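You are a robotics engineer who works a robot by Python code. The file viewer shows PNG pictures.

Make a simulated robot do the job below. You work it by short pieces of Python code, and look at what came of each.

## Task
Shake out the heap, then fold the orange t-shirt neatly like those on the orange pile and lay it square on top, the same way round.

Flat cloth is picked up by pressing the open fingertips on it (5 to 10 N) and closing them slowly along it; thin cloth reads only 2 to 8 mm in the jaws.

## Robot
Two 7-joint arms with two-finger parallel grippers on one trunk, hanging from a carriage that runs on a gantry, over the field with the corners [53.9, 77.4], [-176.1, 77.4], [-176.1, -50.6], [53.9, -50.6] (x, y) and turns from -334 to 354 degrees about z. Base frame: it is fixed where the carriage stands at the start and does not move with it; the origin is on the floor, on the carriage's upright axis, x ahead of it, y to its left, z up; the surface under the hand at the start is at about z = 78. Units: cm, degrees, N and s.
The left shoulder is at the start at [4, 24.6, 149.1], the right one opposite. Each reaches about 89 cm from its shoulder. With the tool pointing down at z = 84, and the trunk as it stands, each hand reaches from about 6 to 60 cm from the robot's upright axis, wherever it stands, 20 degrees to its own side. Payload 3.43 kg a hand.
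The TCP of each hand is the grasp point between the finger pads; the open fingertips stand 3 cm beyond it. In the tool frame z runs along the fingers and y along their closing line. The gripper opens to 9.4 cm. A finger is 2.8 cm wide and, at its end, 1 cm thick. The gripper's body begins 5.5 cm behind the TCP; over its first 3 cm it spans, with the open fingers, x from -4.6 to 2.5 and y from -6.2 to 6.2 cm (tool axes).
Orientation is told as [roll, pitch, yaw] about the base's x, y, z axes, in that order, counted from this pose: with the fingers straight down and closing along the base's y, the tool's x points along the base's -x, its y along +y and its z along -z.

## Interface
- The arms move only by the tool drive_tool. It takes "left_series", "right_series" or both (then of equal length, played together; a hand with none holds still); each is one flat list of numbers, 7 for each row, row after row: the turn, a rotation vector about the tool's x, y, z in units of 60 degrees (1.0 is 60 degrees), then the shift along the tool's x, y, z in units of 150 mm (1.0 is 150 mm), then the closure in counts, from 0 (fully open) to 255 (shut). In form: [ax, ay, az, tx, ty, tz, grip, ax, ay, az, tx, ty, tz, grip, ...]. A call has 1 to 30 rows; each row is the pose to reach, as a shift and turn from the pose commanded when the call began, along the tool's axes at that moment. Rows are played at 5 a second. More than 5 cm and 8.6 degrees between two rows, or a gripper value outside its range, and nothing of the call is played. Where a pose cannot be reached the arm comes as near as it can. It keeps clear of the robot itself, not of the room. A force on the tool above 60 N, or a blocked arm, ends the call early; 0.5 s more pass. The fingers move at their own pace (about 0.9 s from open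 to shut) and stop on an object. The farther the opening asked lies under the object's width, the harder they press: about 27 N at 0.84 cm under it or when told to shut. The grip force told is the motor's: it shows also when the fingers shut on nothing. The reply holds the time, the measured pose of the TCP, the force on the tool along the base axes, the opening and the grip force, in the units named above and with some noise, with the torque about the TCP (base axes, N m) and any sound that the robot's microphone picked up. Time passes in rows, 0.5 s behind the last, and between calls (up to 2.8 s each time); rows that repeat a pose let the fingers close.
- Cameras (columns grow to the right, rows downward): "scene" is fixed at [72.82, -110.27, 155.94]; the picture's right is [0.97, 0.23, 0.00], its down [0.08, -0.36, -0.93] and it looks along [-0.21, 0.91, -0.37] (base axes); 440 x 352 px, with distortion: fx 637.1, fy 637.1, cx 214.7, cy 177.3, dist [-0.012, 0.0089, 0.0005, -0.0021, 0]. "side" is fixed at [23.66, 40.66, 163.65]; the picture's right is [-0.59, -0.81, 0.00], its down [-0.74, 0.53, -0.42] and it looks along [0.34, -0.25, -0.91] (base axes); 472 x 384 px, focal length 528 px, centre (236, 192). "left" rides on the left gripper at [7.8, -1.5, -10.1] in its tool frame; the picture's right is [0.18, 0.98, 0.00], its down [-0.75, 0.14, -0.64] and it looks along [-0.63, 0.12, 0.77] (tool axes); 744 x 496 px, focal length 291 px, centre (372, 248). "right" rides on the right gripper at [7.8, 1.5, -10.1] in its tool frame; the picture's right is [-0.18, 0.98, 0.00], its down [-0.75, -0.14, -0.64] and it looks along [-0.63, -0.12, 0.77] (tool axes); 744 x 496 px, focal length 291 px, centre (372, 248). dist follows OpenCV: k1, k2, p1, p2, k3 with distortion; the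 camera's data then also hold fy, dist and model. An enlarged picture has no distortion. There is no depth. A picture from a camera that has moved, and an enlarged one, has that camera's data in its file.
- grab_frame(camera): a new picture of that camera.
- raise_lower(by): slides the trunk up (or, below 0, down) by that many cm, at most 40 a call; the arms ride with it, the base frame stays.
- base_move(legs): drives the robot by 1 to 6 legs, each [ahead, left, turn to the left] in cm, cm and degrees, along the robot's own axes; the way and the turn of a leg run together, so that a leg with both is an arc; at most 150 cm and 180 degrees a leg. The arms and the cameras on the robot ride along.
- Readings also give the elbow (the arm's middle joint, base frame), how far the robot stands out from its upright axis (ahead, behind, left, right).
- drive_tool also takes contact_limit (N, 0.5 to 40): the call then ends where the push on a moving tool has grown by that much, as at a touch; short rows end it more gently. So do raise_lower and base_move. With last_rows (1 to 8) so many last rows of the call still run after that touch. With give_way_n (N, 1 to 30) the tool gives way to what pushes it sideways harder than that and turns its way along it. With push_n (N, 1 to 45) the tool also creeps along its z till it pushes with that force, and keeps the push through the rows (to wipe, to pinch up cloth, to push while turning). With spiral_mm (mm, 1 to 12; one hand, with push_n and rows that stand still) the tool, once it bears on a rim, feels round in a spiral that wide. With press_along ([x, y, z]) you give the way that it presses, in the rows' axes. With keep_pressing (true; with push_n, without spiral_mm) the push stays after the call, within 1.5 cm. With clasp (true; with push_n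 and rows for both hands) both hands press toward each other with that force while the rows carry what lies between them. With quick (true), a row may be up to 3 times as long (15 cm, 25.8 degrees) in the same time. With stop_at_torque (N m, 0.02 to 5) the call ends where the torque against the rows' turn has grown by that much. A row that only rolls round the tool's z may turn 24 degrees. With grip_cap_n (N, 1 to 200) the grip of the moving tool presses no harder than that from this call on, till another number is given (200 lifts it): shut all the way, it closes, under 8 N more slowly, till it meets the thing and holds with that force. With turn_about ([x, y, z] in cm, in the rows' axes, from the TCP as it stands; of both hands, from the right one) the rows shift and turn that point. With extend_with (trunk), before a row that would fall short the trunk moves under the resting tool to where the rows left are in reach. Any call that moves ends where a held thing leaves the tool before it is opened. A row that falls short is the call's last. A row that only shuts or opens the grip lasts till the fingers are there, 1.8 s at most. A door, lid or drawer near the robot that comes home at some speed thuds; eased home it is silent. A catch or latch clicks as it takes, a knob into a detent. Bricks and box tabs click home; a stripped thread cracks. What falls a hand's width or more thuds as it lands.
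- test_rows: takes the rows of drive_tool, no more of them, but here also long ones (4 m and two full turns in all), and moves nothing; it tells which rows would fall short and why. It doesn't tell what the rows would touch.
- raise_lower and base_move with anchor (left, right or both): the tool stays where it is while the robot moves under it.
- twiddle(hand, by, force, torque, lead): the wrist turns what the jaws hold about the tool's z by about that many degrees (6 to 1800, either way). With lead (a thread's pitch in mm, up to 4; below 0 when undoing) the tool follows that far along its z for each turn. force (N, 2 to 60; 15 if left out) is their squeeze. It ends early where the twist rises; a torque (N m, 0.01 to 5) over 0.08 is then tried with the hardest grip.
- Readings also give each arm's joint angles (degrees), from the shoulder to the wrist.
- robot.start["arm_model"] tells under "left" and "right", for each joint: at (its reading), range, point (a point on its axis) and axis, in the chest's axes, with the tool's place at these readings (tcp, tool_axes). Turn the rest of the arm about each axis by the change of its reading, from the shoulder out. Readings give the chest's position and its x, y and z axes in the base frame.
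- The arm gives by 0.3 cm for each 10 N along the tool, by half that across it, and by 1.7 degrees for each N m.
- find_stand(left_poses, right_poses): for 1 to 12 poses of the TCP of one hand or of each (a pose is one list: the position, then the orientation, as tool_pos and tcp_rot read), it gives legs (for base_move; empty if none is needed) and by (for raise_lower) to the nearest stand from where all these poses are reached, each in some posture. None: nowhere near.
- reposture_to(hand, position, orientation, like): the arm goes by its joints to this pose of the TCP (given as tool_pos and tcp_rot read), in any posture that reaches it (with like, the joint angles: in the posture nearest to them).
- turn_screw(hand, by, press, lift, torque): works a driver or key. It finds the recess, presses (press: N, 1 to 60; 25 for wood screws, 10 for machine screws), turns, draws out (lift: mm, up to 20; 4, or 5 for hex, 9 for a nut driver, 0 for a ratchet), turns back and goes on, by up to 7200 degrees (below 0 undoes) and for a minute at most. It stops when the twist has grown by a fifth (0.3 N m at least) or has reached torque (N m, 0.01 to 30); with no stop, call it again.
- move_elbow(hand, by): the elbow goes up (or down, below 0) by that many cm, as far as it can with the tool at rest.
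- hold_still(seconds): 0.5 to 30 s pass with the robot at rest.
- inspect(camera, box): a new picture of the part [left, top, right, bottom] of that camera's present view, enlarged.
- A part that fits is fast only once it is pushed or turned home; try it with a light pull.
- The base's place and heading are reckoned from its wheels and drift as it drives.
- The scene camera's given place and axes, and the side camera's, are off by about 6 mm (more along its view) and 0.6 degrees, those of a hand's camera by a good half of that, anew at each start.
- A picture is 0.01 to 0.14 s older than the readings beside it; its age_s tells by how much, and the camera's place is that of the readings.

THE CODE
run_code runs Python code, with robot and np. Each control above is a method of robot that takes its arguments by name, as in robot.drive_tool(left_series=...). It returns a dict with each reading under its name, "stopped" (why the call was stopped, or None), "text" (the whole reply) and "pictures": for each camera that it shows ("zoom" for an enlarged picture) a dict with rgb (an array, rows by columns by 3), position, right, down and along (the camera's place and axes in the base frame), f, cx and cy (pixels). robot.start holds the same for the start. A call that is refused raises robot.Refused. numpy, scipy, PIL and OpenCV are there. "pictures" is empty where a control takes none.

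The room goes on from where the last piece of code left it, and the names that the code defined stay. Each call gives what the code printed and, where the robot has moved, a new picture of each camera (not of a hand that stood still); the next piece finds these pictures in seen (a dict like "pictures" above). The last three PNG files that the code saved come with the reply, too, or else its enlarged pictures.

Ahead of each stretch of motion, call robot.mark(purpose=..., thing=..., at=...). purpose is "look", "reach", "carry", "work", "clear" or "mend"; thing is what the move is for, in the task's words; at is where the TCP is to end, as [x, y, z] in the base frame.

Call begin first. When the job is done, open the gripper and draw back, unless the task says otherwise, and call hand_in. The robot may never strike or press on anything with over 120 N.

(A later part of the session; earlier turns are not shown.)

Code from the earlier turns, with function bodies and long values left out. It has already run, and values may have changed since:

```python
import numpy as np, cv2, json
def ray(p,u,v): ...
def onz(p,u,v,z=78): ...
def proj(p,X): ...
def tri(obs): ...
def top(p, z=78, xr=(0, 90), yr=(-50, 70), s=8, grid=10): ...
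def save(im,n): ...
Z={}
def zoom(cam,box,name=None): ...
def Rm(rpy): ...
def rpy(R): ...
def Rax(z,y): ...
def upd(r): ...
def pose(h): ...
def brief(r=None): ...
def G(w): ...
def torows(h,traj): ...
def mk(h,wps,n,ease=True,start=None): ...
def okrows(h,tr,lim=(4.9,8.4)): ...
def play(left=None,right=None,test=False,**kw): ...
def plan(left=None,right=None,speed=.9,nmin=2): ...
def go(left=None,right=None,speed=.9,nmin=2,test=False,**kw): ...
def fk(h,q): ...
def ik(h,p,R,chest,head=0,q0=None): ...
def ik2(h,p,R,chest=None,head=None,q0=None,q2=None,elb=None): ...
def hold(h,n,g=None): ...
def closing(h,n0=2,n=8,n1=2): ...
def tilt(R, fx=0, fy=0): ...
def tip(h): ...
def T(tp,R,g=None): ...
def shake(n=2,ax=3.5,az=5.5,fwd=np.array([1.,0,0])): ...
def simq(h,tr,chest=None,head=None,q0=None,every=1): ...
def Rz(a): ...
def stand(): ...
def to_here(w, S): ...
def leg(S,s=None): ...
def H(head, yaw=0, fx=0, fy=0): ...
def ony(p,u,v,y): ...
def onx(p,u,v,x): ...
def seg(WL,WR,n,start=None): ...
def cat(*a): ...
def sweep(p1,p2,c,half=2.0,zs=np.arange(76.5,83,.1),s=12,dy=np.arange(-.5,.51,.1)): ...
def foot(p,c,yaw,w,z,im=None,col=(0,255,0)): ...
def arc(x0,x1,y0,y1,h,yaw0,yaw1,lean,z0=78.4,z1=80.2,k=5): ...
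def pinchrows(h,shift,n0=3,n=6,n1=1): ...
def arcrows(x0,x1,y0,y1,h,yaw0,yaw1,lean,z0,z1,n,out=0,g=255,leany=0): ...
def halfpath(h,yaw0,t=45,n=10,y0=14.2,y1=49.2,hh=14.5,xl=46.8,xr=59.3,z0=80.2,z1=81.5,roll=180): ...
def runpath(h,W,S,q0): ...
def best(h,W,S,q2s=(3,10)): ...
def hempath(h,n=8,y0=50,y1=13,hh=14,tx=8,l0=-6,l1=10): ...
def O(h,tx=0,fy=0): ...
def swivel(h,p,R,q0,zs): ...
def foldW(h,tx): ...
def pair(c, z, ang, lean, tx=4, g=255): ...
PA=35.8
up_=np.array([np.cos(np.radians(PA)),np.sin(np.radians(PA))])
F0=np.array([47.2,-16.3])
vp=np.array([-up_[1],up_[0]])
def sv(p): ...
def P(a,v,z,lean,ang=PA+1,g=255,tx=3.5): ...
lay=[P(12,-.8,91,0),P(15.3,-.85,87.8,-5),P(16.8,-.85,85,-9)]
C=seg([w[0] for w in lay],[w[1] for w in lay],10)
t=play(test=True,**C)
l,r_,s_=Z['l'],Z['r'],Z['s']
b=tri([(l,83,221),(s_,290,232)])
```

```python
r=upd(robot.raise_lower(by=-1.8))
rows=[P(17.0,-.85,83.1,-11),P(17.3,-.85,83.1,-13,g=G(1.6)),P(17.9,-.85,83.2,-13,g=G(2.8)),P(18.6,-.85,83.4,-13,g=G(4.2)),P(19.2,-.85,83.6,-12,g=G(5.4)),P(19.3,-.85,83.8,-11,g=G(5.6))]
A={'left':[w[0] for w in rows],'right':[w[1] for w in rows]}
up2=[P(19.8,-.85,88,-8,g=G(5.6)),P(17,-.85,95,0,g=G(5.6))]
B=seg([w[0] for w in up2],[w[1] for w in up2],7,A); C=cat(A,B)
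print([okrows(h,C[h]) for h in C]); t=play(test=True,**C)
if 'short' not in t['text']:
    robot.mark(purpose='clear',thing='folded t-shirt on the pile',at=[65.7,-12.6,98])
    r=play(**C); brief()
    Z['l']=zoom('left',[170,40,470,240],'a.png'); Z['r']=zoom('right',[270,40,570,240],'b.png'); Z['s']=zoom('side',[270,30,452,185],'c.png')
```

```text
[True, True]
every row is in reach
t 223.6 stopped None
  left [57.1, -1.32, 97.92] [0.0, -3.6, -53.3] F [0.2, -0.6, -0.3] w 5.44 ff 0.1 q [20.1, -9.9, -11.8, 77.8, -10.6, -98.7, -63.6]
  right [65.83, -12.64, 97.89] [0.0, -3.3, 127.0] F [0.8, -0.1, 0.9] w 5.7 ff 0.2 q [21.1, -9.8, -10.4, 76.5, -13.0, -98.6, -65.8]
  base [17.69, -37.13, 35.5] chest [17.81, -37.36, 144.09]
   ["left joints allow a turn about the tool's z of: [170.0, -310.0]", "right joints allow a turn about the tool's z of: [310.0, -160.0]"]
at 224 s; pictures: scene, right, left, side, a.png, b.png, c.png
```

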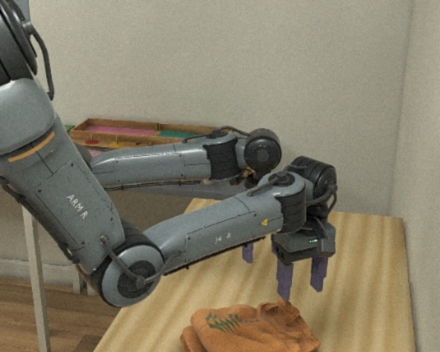

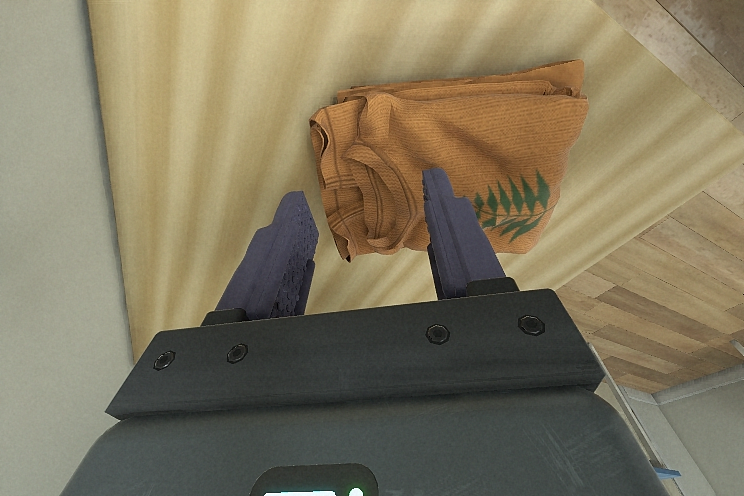

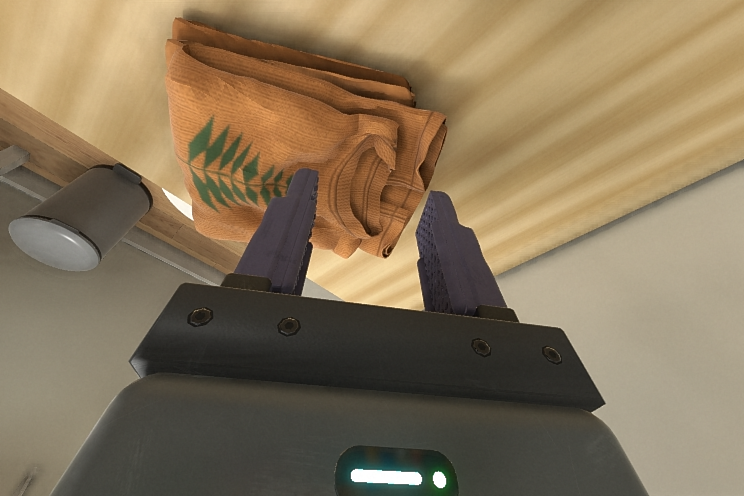

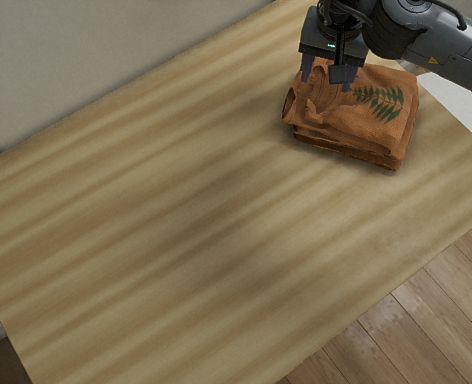

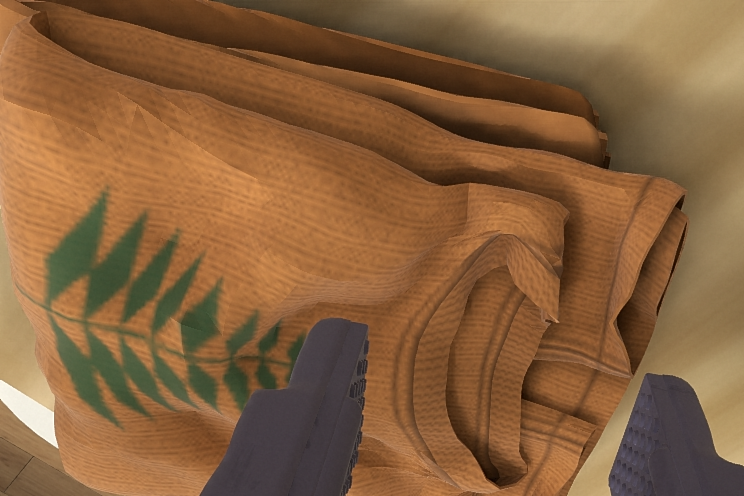

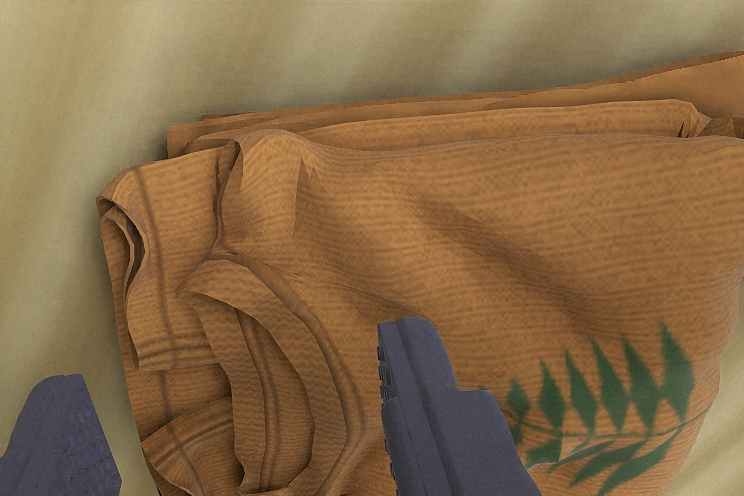

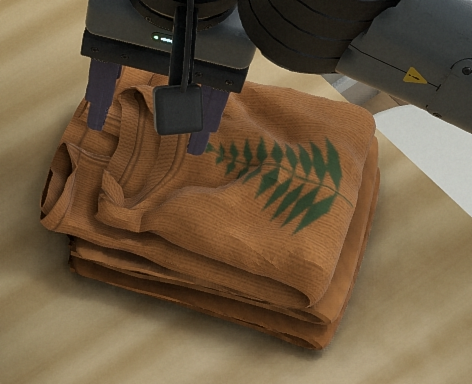

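```python
def topP(p,z,sr=(-5,28),vr=(-14,14),s=20,grid=5):
    H_=int((sr[1]-sr[0])*s); W=int((vr[1]-vr[0])*s)
    a=sr[1]-(np.arange(H_)+.5)/s; b=vr[1]-(np.arange(W)+.5)/s
    XY=F0+a[:,None,None]*up_+b[None,:,None]*vp; X=np.concatenate([XY,np.full((H_,W,1),z)],-1)
    uv=proj(p,X).astype(np.float32); im=cv2.remap(np.ascontiguousarray(p['rgb']),uv[...,0],uv[...,1],cv2.INTER_CUBIC); ov=im.copy()
    for x in range(int(np.ceil(sr[0]/grid)*grid),sr[1]+1,grid):
        r=int((sr[1]-x)*s); cv2.line(ov,(0,r),(W,r),(0,0,255),1); cv2.putText(im,str(x),(2,r-2),0,.45,(0,255,255),1); cv2.putText(ov,str(x),(2,r-2),0,.45,(0,255,255),1)
    for y in range(int(np.ceil(vr[0]/grid)*grid),vr[1]+1,grid):
        c=int((vr[1]-y)*s); cv2.line(ov,(c,0),(c,H_),(0,0,255),1); cv2.putText(im,str(y),(c+2,12),0,.45,(0,255,255),1); cv2.putText(ov,str(y),(c+2,12),0,.45,(0,255,255),1)
    im=cv2.addWeighted(ov,.3,im,.7,0)
    pile=np.array([(0.2,8.3),(19.3,8.5),(21.8,4.7),(20.5,-.3),(21.8,-5.3),(19.1,-9.2),(0.1,-8.9)])
    cv2.polylines(im,[np.stack([(vr[1]-pile[:,1])*s,(sr[1]-pile[:,0])*s],1).round().astype(np.int32)],True,(0,255,0),1)
    return im
L,R_=seen['left'],seen['right']
save(np.hstack([topP(L,84),topP(R_,84)]),'a.png')
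for n,o in dict(hemL=[(L,446,116),(R_,349,262)],hemR=[(L,387,258),(R_,309,121)],collarL=[(L,395,170),(R_,369,247)],collarR=[(L,366,237),(R_,343,157)],shL=[(L,398,124)],leaf=[(L,213,116),(R_,510,241)],leafR=[(L,218,212),(R_,538,170)]).items():
    if len(o)>1: b=tri(o); print(n,sv(b[0]),b[1])
Z['c']=zoom('scene',[170,270,330,352],'b.png')
```

```text
hemL [22.38  7.7  83.49] [0.01 0.01]
hemR [21.75 -8.75 83.66] [0.24 0.24]
collarL [19.23  3.54 85.86] [0.06 0.06]
collarR [19.18 -5.62 84.24] [0.75 0.75]
leaf [ 5.31  5.05 85.98] [0.02 0.02]
leafR [ 4.71 -3.15 86.78] [0.02 0.02]
at 224 s; pictures: a.png, b.png
```

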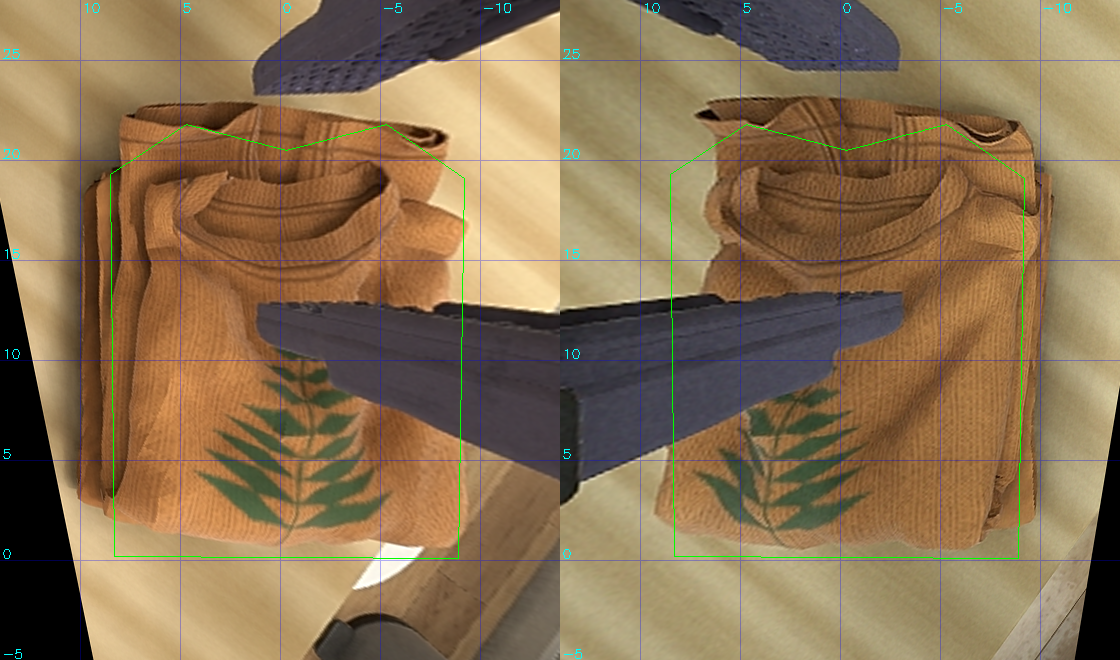

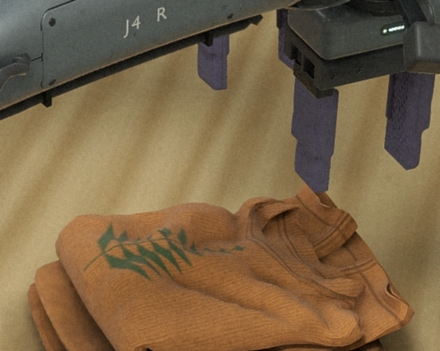

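```python
l,r_,s_,c_=Z['l'],Z['r'],Z['s'],Z['c']
for n,o in dict(shL=[(l,566,210),(s_,99,218)],creaseL=[(l,468,186),(s_,137,230)],tipL=[(l,557,322),(s_,104,172)],hemL=[(l,685,190),(s_,42,222)],hemflapL=[(l,640,365),(s_,66,143)],
   shR=[(r_,236,141),(c_,358,337)],neckR=[(r_,217,252),(c_,336,303)],hemR=[(r_,97,200),(c_,414,316)],tipR=[(r_,178,294),(L,366,237)]).items():
    b=tri(o); print(n,sv(b[0]),b[1])
Z['l2']=zoom('left',[320,80,470,180],'a.png'); Z['r2']=zoom('right',[290,70,440,170],'b.png'); Z['c2']=zoom('scene',[245,285,325,352],'c.png')
```

```text
shL [18.95  5.65 81.5 ] [0.19 0.19]
creaseL [15.74  5.49 80.94] [0.12 0.12]
tipL [19.7   1.47 81.49] [0.26 0.26]
hemL [22.88  7.14 81.3 ] [0.2 0.2]
hemflapL [22.74  1.83 84.24] [0.18 0.18]
shR [17.01 -9.61 83.99] [0.33 0.33]
neckR [17.93 -5.95 83.77] [0.79 0.79]
hemR [21.77 -8.65 83.72] [0.23 0.23]
tipR [19.24 -5.55 84.34] [0.81 0.81]
at 224 s; pictures: a.png, b.png, c.png
```

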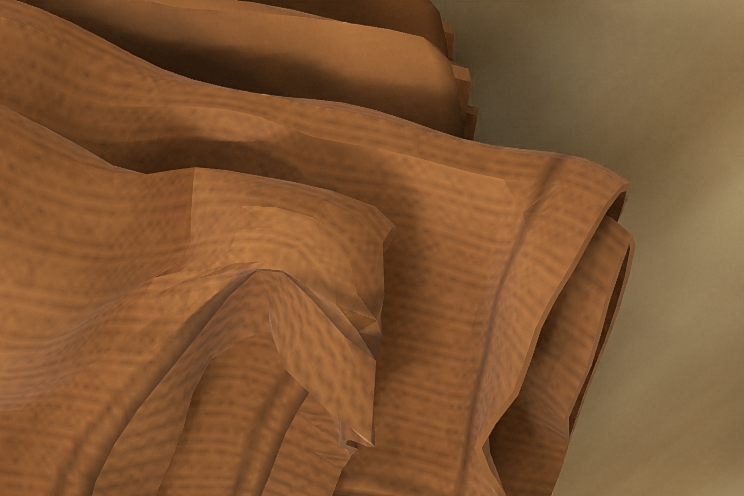

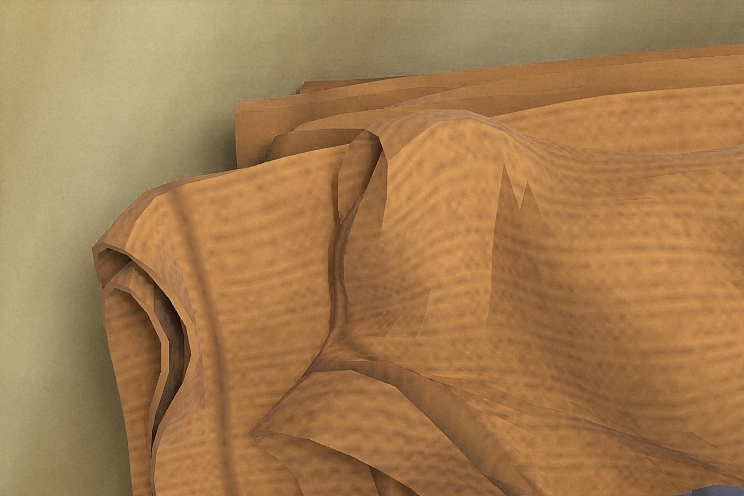

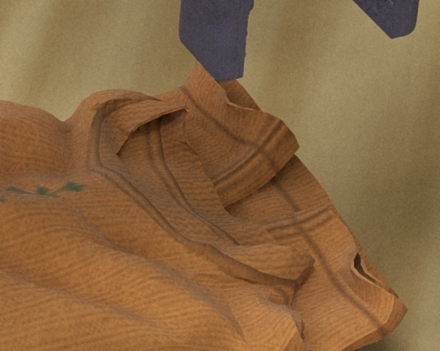

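```python
def Q(h,a,v,z,lean=0,g=None,tx=3.5,ang=PA):
    xy=F0+up_*a+vp*v; return T([xy[0],xy[1],z],Rz(ang-90)@O(h,tx,lean),g)
WL=[Q('left',17.7,5.7,88,0,G(4.2)),Q('left',17.7,5.7,83.0)]; WR=[Q('right',16.9,-7.8,88,0,G(4.2)),Q('right',16.9,-7.8,83.0)]
C=seg(WL,WR,9); t=play(test=True,**C)
if 'short' not in t['text']:
    robot.mark(purpose='mend',thing='shoulders of the folded t-shirt, to cover the hem',at=[67.6,-11.3,86])
    r=play(**C); brief()
    Z['l2']=zoom('left',[250,110,490,270],'a.png'); Z['r2']=zoom('right',[250,110,490,270],'b.png'); Z['c2']=zoom('scene',[235,280,335,352],'c.png')
```

```text
every row is in reach
t 225.9 stopped None
  left [58.14, -1.15, 85.99] [0.3, -3.3, -54.2] F [-0.4, -0.7, 1.0] w 4.26 ff 0.0 q [25.3, -8.2, -14.9, 52.1, -9.7, -77.1, -62.9]
  right [65.5, -12.93, 86.01] [0.0, -3.7, 125.7] F [0.1, -1.3, 2.1] w 4.19 ff 0.0 q [23.0, -7.3, -13.5, 55.6, -11.5, -78.5, -64.1]
  base [17.69, -37.13, 35.5] chest [17.81, -37.36, 144.09]
   ["left joints allow a turn about the tool's z of: [240.0, -50.0]", "right joints allow a turn about the tool's z of: [50.0, -240.0]"]
at 226 s; pictures: scene, right, left, side, a.png, b.png, c.png
```

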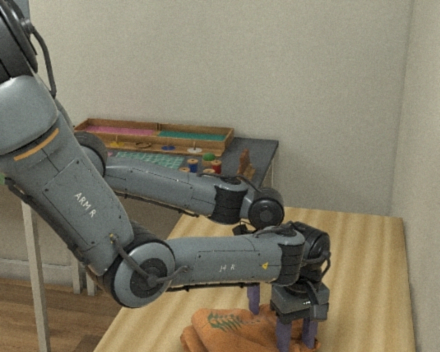

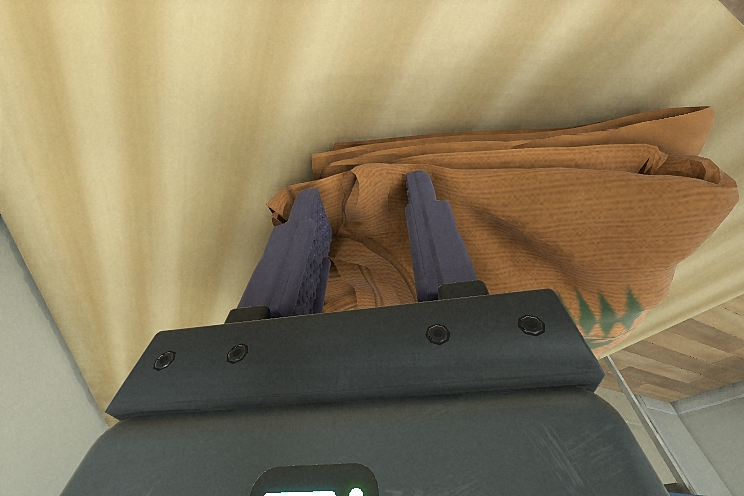

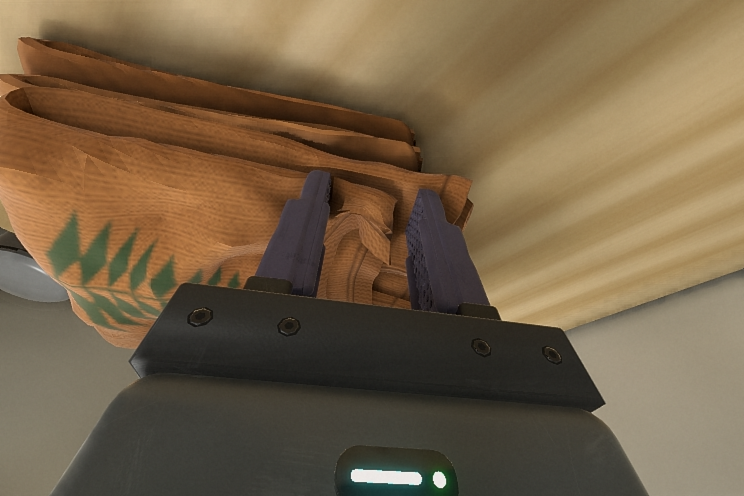

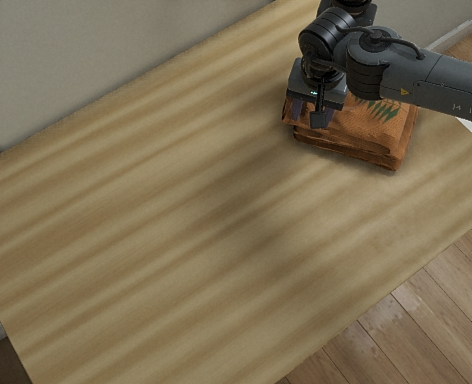

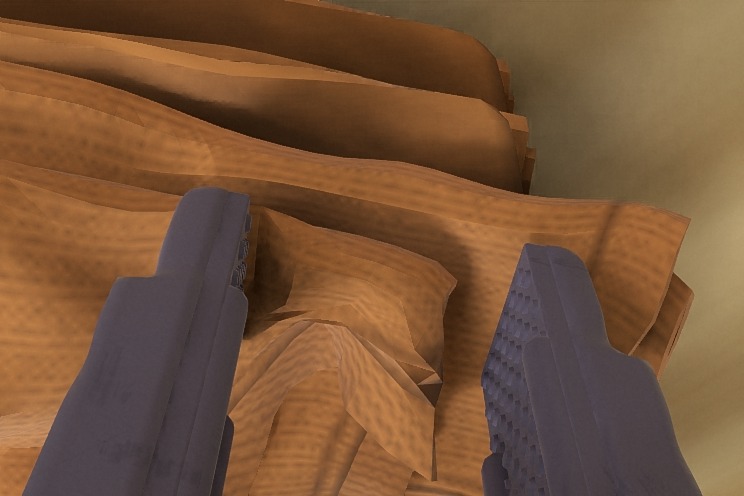

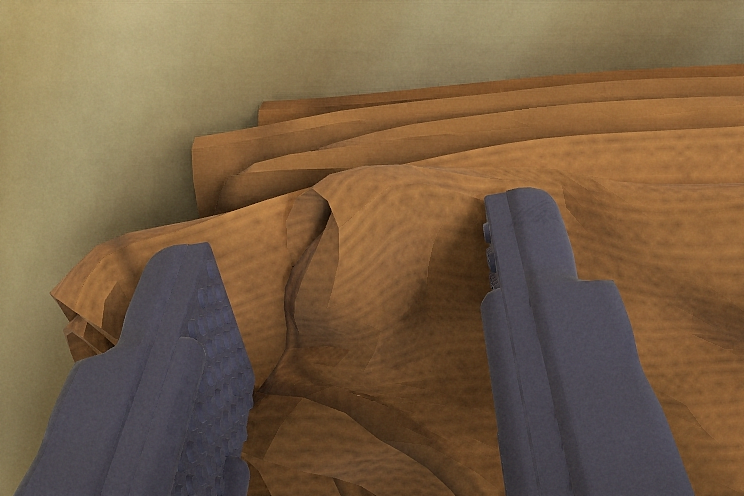

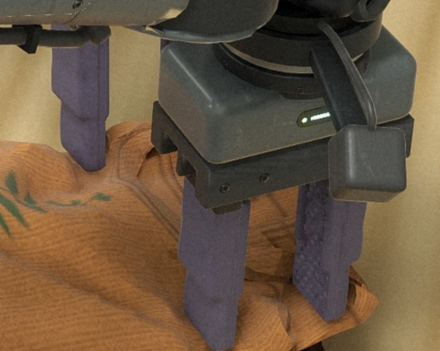

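```python
sh=np.r_[up_*0.7,0]
C={h:pinchrows(h,sh,n0=0,n=6,n1=1) for h in ('left','right')}
B=seg([Q('left',18.6,5.8,85.5,0,255)],[Q('right',17.9,-7.6,85.5,0,255)],4,C)
r=play(**cat(C,B)); brief()
Z['l2']=zoom('left',[250,110,490,270],'a.png'); Z['r2']=zoom('right',[250,110,490,270],'b.png'); Z['c2']=zoom('scene',[235,280,335,352],'c.png')
```

```text
t 228.5 stopped None
  left [58.79, -0.6, 88.5] [0.0, -3.8, -54.2] F [-0.3, -1.1, -1.3] w 0.42 ff 26.8 q [25.6, -8.6, -13.1, 55.4, -11.1, -81.1, -62.9]
  right [66.26, -12.17, 88.52] [0.3, -3.3, 125.7] F [0.7, -0.5, 0.3] w 0.19 ff 26.6 q [24.4, -7.8, -12.9, 57.6, -12.1, -82.4, -63.6]
  base [17.69, -37.13, 35.5] chest [17.81, -37.36, 144.09]
   ["left joints allow a turn about the tool's z of: [240.0, -60.0]", "right joints allow a turn about the tool's z of: [60.0, -240.0]"]
at 230 s; pictures: scene, right, left, side, a.png, b.png, c.png
```

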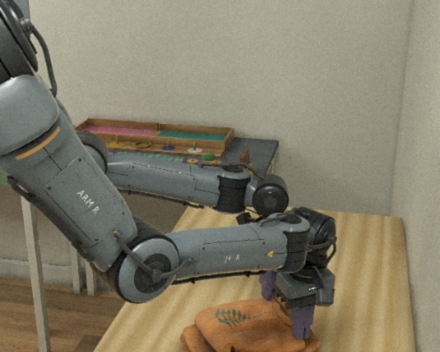

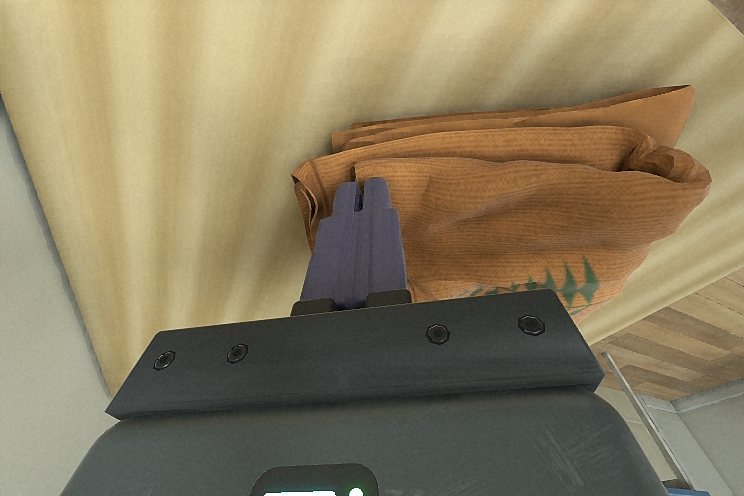

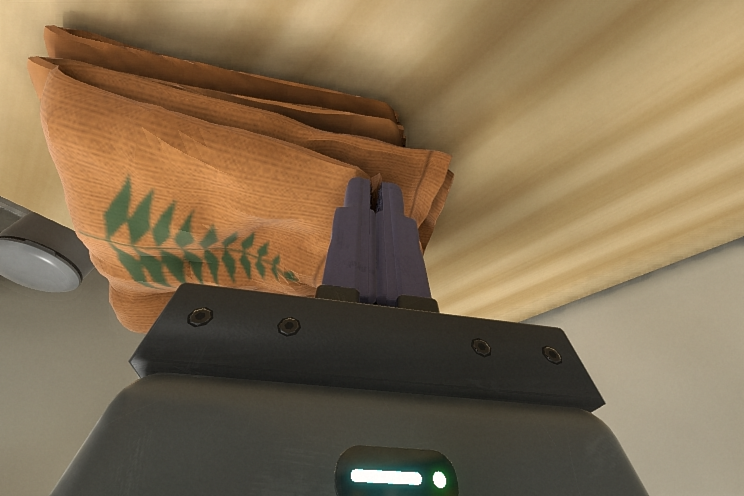

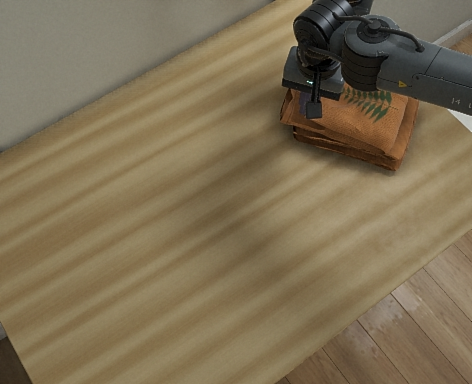

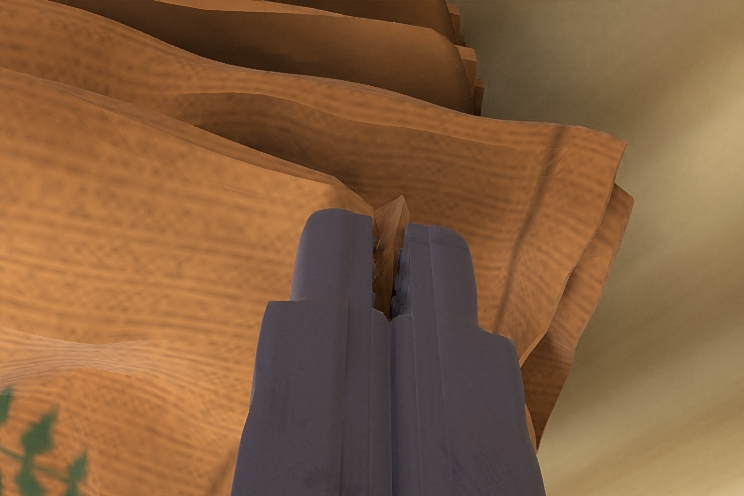

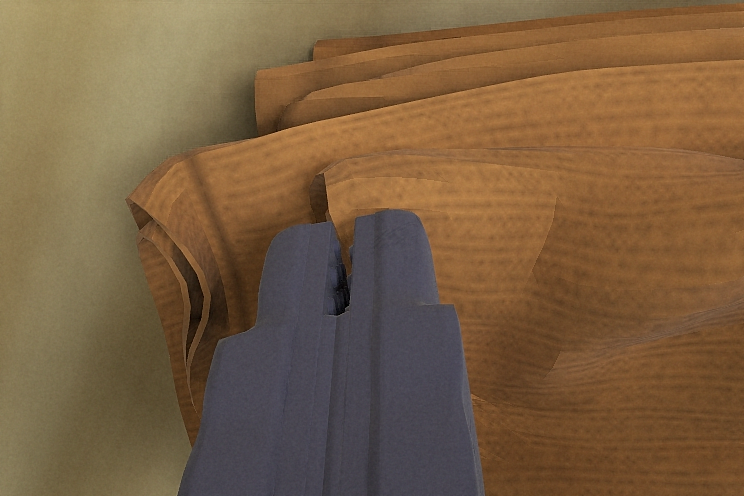

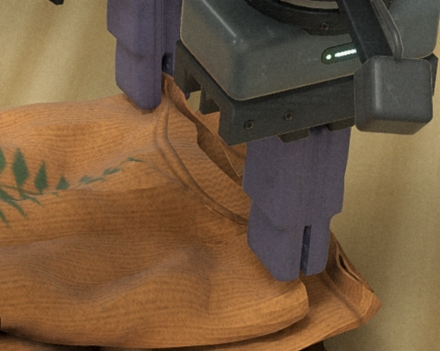

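```python
L,R_=seen['left'],seen['right']
print('hem',sv(onz(L,452,156,83.4)),sv(onz(R_,291,175,83.4)),'fold',sv(onz(L,52,64,82.6)),sv(onz(R_,711,182,85)),sv(onz(R_,640,134,82.3)),'pile',sv(onz(L,28,58,81.4)),sv(onz(R_,694,87,81.4)))
WL=[Q('left',19.4,6.0,85.6,-3,255),Q('left',20.2,6.2,83.8,-8)]; WR=[Q('right',19.6,-7.4,85.6,-3,255),Q('right',20.9,-7.3,83.8,-8)]
C=seg(WL,WR,8); t=play(test=True,**C)
if 'short' not in t['text']:
    robot.mark(purpose='mend',thing='draw the top half of the t-shirt over its hem',at=[68.9,-9.9,86.8])
    r=play(**C); brief()
    Z['s']=zoom('side',[260,30,452,185],'c.png')
```

```text
hem [22.53  8.07 83.4 ] [22.16 -8.95 83.4 ] fold [ 3.02  8.53 82.6 ] [ 0.4  -5.15 85.  ] [ 2.84 -7.07 82.3 ] pile [ 0.89  8.14 81.4 ] [ 0.33 -8.74 81.4 ]
every row is in reach
t 231.8 stopped None
  left [60.21, 0.95, 86.77] [-8.1, -3.2, -53.8] F [-0.1, -0.9, 0.2] w 0.42 ff 27.0 q [41.5, -11.2, -8.2, 26.4, -9.5, -75.8, -66.4]
  right [68.86, -9.89, 86.87] [7.6, -3.4, 125.4] F [0.1, -0.9, 0.6] w 0.19 ff 26.9 q [45.5, -11.6, -7.8, 19.4, -8.6, -72.5, -68.5]
  base [17.69, -37.13, 35.5] chest [17.8, -37.37, 144.09]
   ["left joints allow a turn about the tool's z of: [120.0, -270.0]", "right joints allow a turn about the tool's z of: [260.0, -110.0]"]
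at 233 s; pictures: scene, right, left, side, c.png
```

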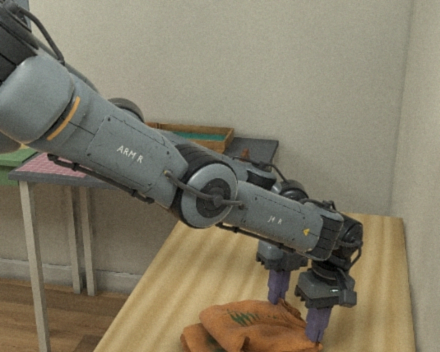

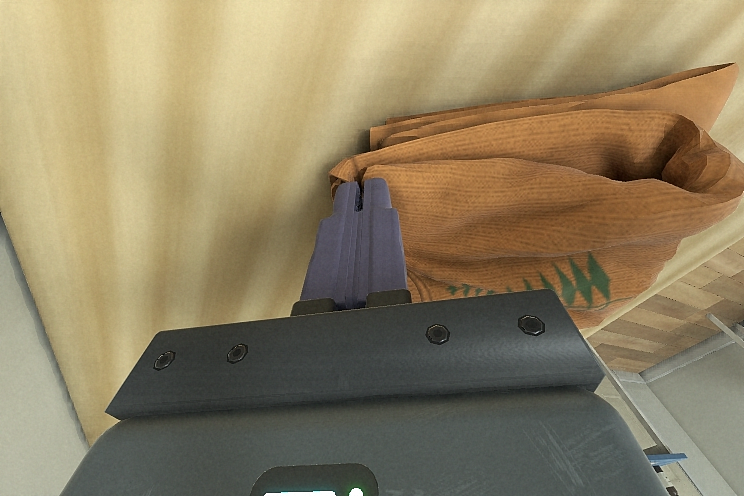

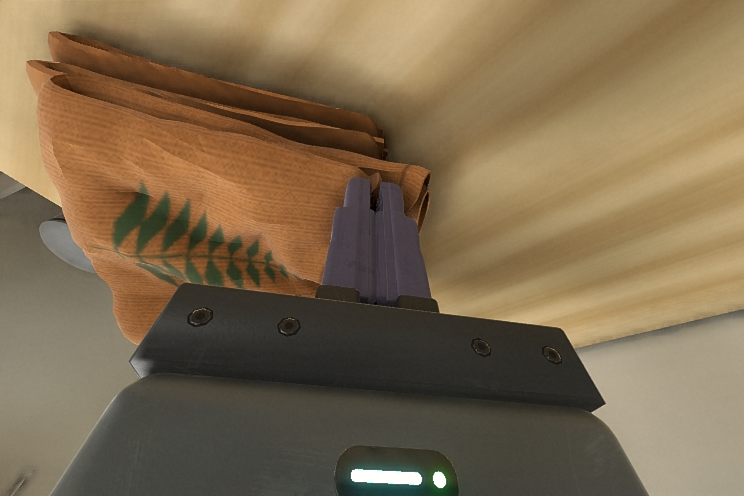

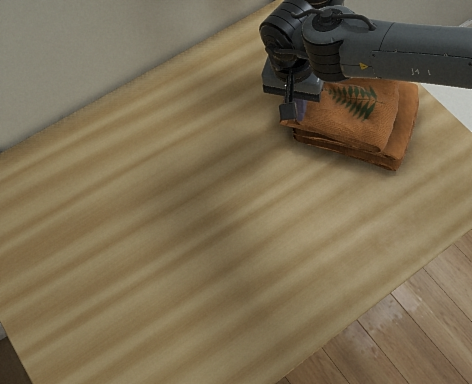

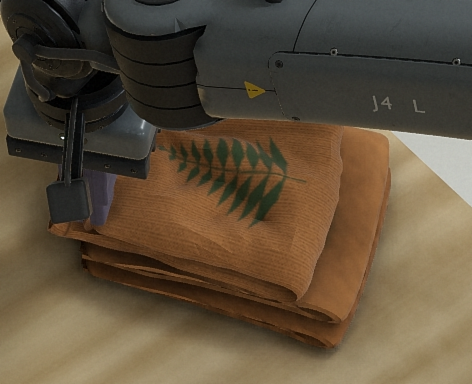

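```python
A={'left':[Q('left',20.3,6.2,83.7,-8,G(1.2)),Q('left',20.4,6.2,83.9,-7,G(2.0)),Q('left',20.5,6.2,84.3,-6,G(2.4)),Q('left',20.6,6.2,85,-5,G(2.4))],
   'right':[Q('right',20.95,-7.3,83.7,-8,G(1.0)),Q('right',21,-7.3,83.9,-7,G(1.8)),Q('right',21.1,-7.3,84.3,-6,G(2.2)),Q('right',21.2,-7.3,85,-5,G(2.2))]}
B=seg([Q('left',20.3,6.2,89,-3,G(2.4)),Q('left',13,6.4,93,2,G(3.5)),Q('left',4,6.6,93,6,G(4.5))],[Q('right',20.8,-7.3,89,-3,G(2.2)),Q('right',13,-7.2,93,2,G(3.5)),Q('right',4,-7,93,6,G(4.5))],10,A)
C=cat(A,B); print([okrows(h,C[h]) for h in C]); t=play(test=True,**C)
if 'short' not in t['text']:
    robot.mark(purpose='reach',thing='folded edge of the t-shirt on the pile',at=[54.5,-19.6,86])
    r=play(**C); brief()
    Z['l']=zoom('left',[310,30,640,250],'a.png'); Z['r']=zoom('right',[110,30,440,250],'b.png'); Z['s']=zoom('side',[260,30,452,185],'c.png')
```

```text
[True, True]
every row is in reach
t 240.0 stopped None
  left [46.19, -8.51, 96.02] [5.8, -3.6, -54.6] F [0.7, -0.4, 0.1] w 4.51 ff 0.0 q [-3.3, -2.2, -19.7, 104.7, -16.8, -96.0, -53.6]
  right [54.49, -19.98, 95.98] [-5.8, -3.8, 126.1] F [1.0, 0.5, 1.3] w 4.51 ff 0.0 q [-2.2, 0.2, -25.6, 104.6, 2.5, -95.6, -67.7]
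  base [17.69, -37.13, 35.5] chest [17.81, -37.35, 144.08]
   ["left joints allow a turn about the tool's z of: [120.0, -290.0]", "right joints allow a turn about the tool's z of: [290.0, -140.0]"]
at 240 s; pictures: scene, right, left, side, a.png, b.png, c.png
```

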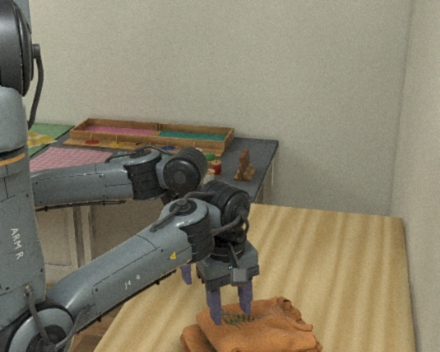

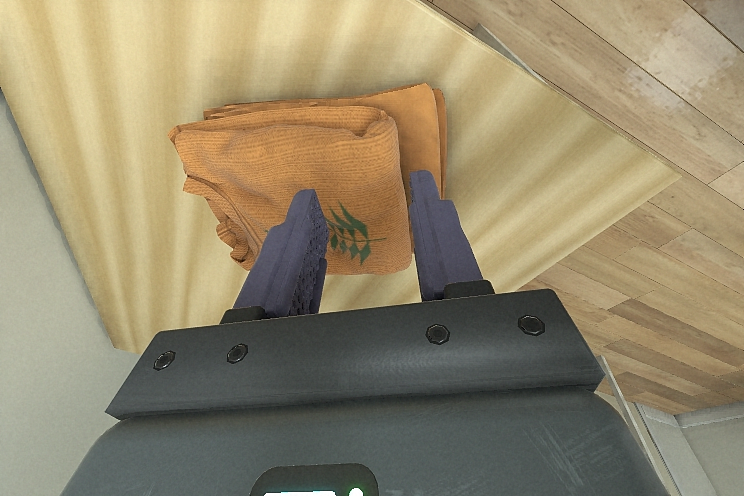

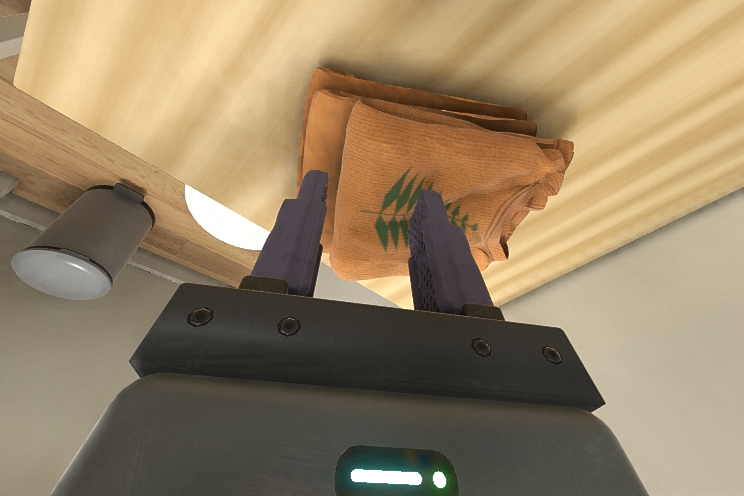

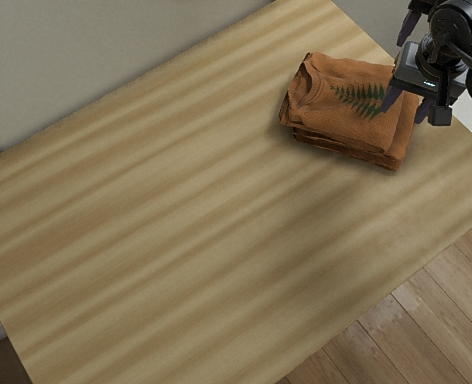

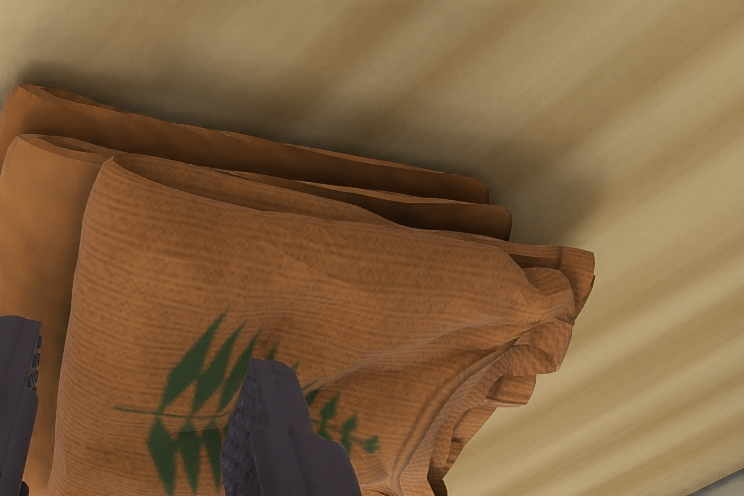

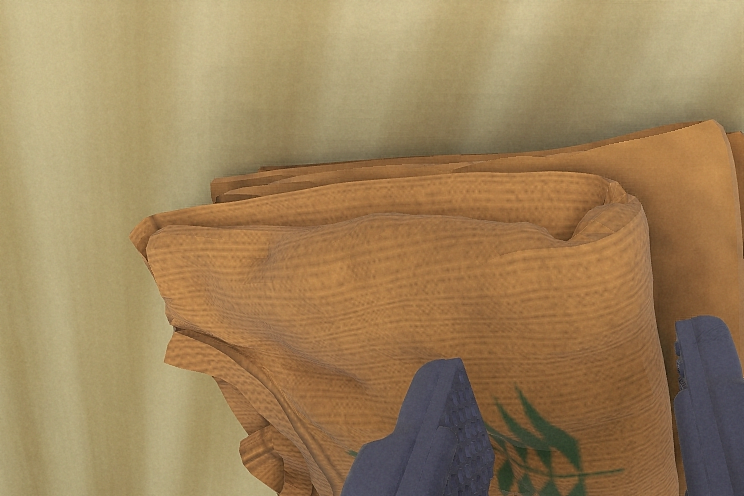

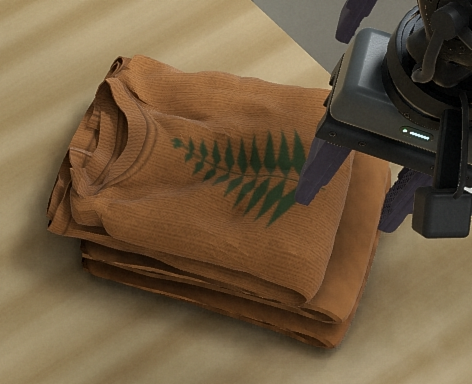

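```python
L,R_=seen['left'],seen['right']; l,r_=Z['l'],Z['r']
save(np.hstack([topP(L,83.6),topP(R_,83.6)]),'a.png')
for n,o in dict(stem=[(l,113,408),(r_,625,470)],hemL=[(l,593,250),(R_,246,270)],hemR=[(L,508,258),(r_,130,237)],collarR=[(L,503,235),(r_,164,364)],collarL=[(l,528,402),(R_,217,229)],leafL=[(l,226,310),(R_,360,264)],leafR=[(L,386,254),(r_,516,386)]).items():
    b=tri(o); print(n,sv(b[0]),b[1])
print('fold L',[sv(onz(l,107,157,z)) for z in (82.5,83.5)],'fold R',[sv(onz(r_,640,200,z)) for z in (83,84)],'pile',sv(onz(l,14,138,81.4)),sv(onz(r_,716,122,81.4)),sv(onz(l,510,210,81.2)),sv(onz(r_,213,190,81.2)))
```

```text
stem [ 4.74  1.3  86.58] [0.07 0.07]
hemL [23.18  7.86 82.73] [0.6 0.6]
hemR [25.3  -8.05 80.55] [0.77 0.77]
collarR [23.26 -3.79 82.56] [1.1 1.1]
collarL [23.76  1.27 83.03] [0.1 0.1]
leafL [ 8.08  5.18 85.77] [0.13 0.13]
leafR [ 7.88 -3.21 86.76] [0.08 0.08]
fold L [array([ 3.61,  8.33, 82.5 ]), array([ 3.51,  8.63, 83.5 ])] fold R [array([ 3.18, -7.43, 83.  ]), array([ 3.09, -7.8 , 84.  ])] pile [ 0.59  8.09 81.4 ] [ 0.54 -8.92 81.4 ] [19.29  8.47 81.2 ] [19.08 -9.57 81.2 ]
at 240 s; pictures: a.png
```

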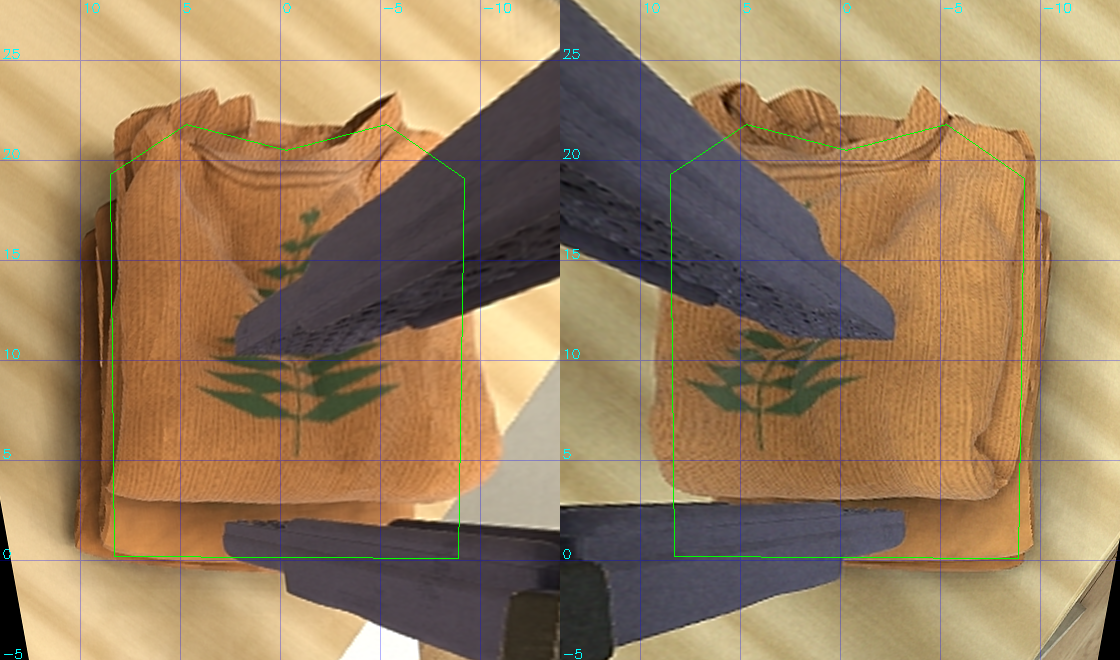

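```python
LN=38
WL=[Q('left',1.6,6.4,88,28,G(4.0)),Q('left',3.3,6.4,84.9,LN,G(4.0)),Q('left',4.8,6.4,83.9,LN)]
WR=[Q('right',1.4,-6.1,88,28,G(4.2)),Q('right',3.1,-6.1,85.0,LN,G(4.2)),Q('right',4.6,-6.1,84.0,LN)]
C=seg(WL,WR,12); B=seg([Q('left',1.8,5.9,83.5,LN,255),Q('left',-4,5.9,90,25,255)],[Q('right',1.8,-6.6,83.5,LN,255),Q('right',-4,-6.6,90,25,255)],6,C)
print([okrows(h,C[h]) for h in C]); t=play(test=True,**cat(C,B))
for h in C: print(simq(h,C[h])[-1])
if 'short' not in t['text']:
    robot.mark(purpose='reach',thing='folded edge of the t-shirt on the pile',at=[53,-19.6,86.4])
    r=play(**C); brief()
    Z['l']=zoom('left',[250,90,520,270],'a.png'); Z['r']=zoom('right',[220,90,490,270],'b.png')
```

```text
[True, True]
every row is in reach
(array([ 16.,  27., -80.,  94.,  31., -56., -35.]), 0.0, array([  7.,   1., 114.]))
(array([  5.,  22., -66.,  94.,  34., -52., -52.]), 0.0, array([ 45., -61., 112.]))
t 242.8 stopped None
  left [45.75, -9.26, 86.23] [38.4, -3.0, -55.2] F [-0.5, -0.9, 0.7] w 3.9 ff 0.1 q [19.7, 28.2, -85.0, 93.9, 31.2, -57.8, -30.9]
  right [53.09, -19.81, 86.34] [-38.2, -3.3, 126.9] F [-1.7, -0.7, 1.6] w 4.19 ff 0.0 q [7.6, 23.5, -69.5, 93.5, 33.6, -52.7, -48.5]
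  base [17.69, -37.13, 35.5] chest [17.81, -37.36, 144.14]
   ["left joints allow a turn about the tool's z of: [260.0, -180.0]", "right joints allow a turn about the tool's z of: [140.0, -260.0]"]
at 244 s; pictures: scene, right, left, side, a.png, b.png
```

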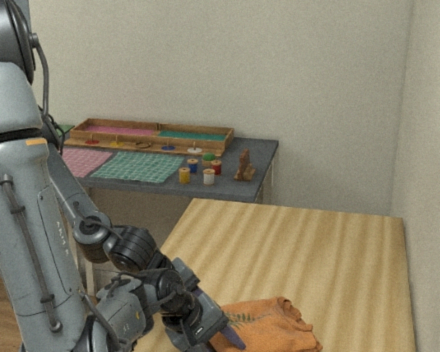

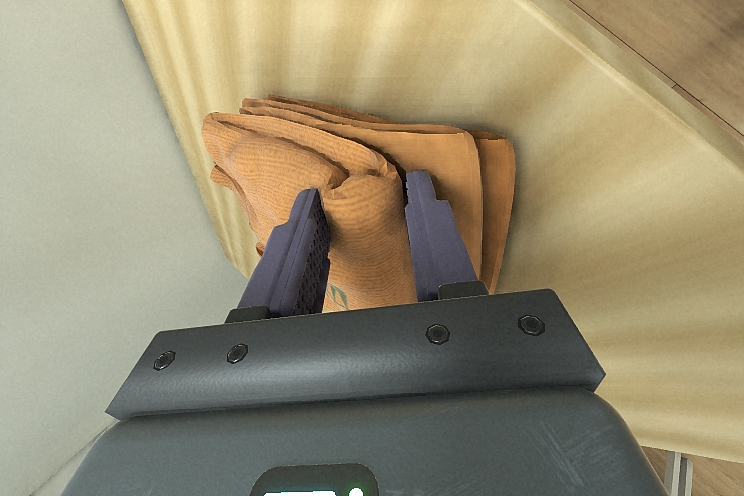

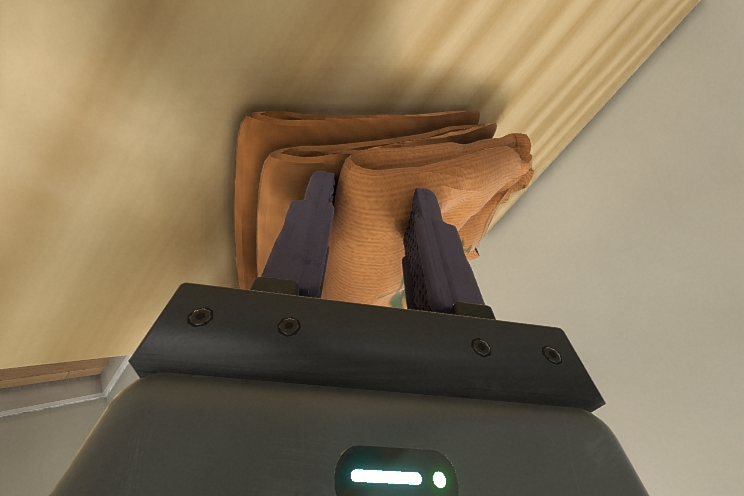

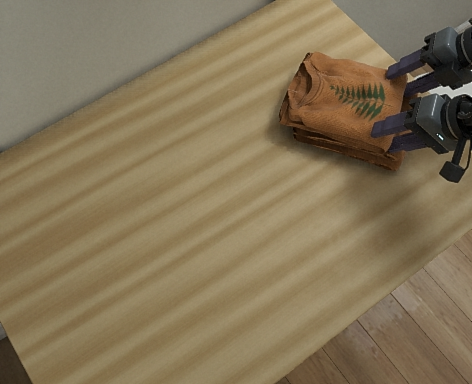

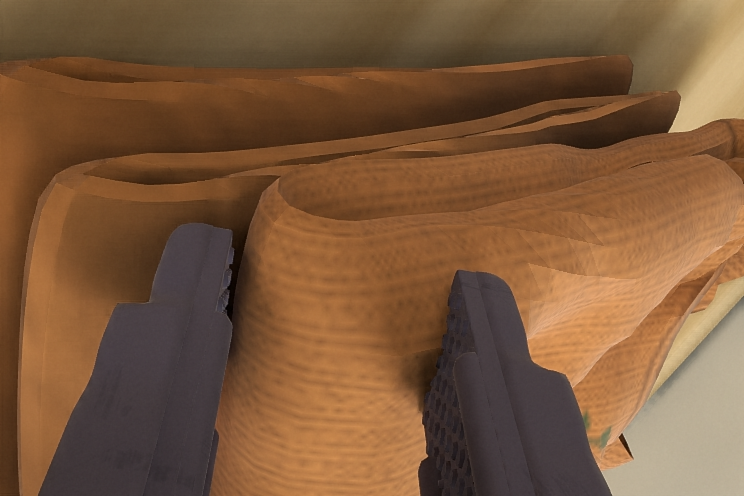

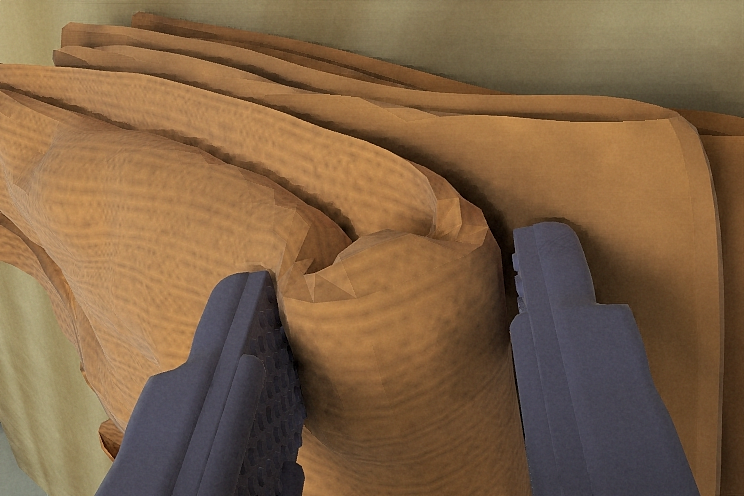

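```python
sh=np.r_[up_*0.35,-.25]
C={h:pinchrows(h,sh,n0=0,n=6,n1=1) for h in ('left','right')}
robot.mark(purpose='mend',thing='slide the folded t-shirt square on the pile',at=[50.8,-22,86])
r=play(**C); brief()
if min(r['left_grip_width'],r['right_grip_width'])>0.1:
    r=go(left=[Q('left',2.5,5.95,83.7,LN,255)],right=[Q('right',2.4,-6.55,83.8,LN,255)],nmin=7); brief()
Z['s']=zoom('side',[260,30,452,185],'c.png')
```

```text
t 251.9 stopped None
  left [46.04, -9.13, 85.98] [38.3, -3.0, -55.2] F [0.1, -1.6, 0.8] w 0.83 ff 8.8 q [19.6, 27.9, -84.4, 93.1, 30.3, -57.3, -30.5]
  right [53.4, -19.6, 86.08] [-38.2, -3.3, 126.9] F [-1.0, -0.9, 1.9] w 0.8 ff 24.1 q [7.7, 23.2, -68.9, 92.7, 32.5, -52.3, -48.0]
  base [17.69, -37.13, 35.5] chest [17.81, -37.36, 144.14]
   ["left joints allow a turn about the tool's z of: [260.0, -180.0]", "right joints allow a turn about the tool's z of: [140.0, -260.0]"]
t 254.0 stopped None
  left [44.17, -10.91, 86.05] [38.2, -3.4, -55.3] F [0.7, -0.3, -1.0] w 0.83 ff 8.8 q [19.1, 28.2, -88.3, 95.2, 36.2, -58.1, -32.5]
  right [51.59, -21.39, 86.19] [-38.0, -2.9, 126.9] F [0.6, -0.4, 1.3] w 0.8 ff 24.1 q [6.3, 24.8, -72.0, 95.4, 37.8, -52.7, -50.3]
  base [17.69, -37.13, 35.5] chest [17.81, -37.35, 144.13]
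   ["left joints allow a turn about the tool's z of: [260.0, -190.0]", "right joints allow a turn about the tool's z of: [150.0, -260.0]"]
at 255 s; pictures: scene, right, left, side, c.png
```

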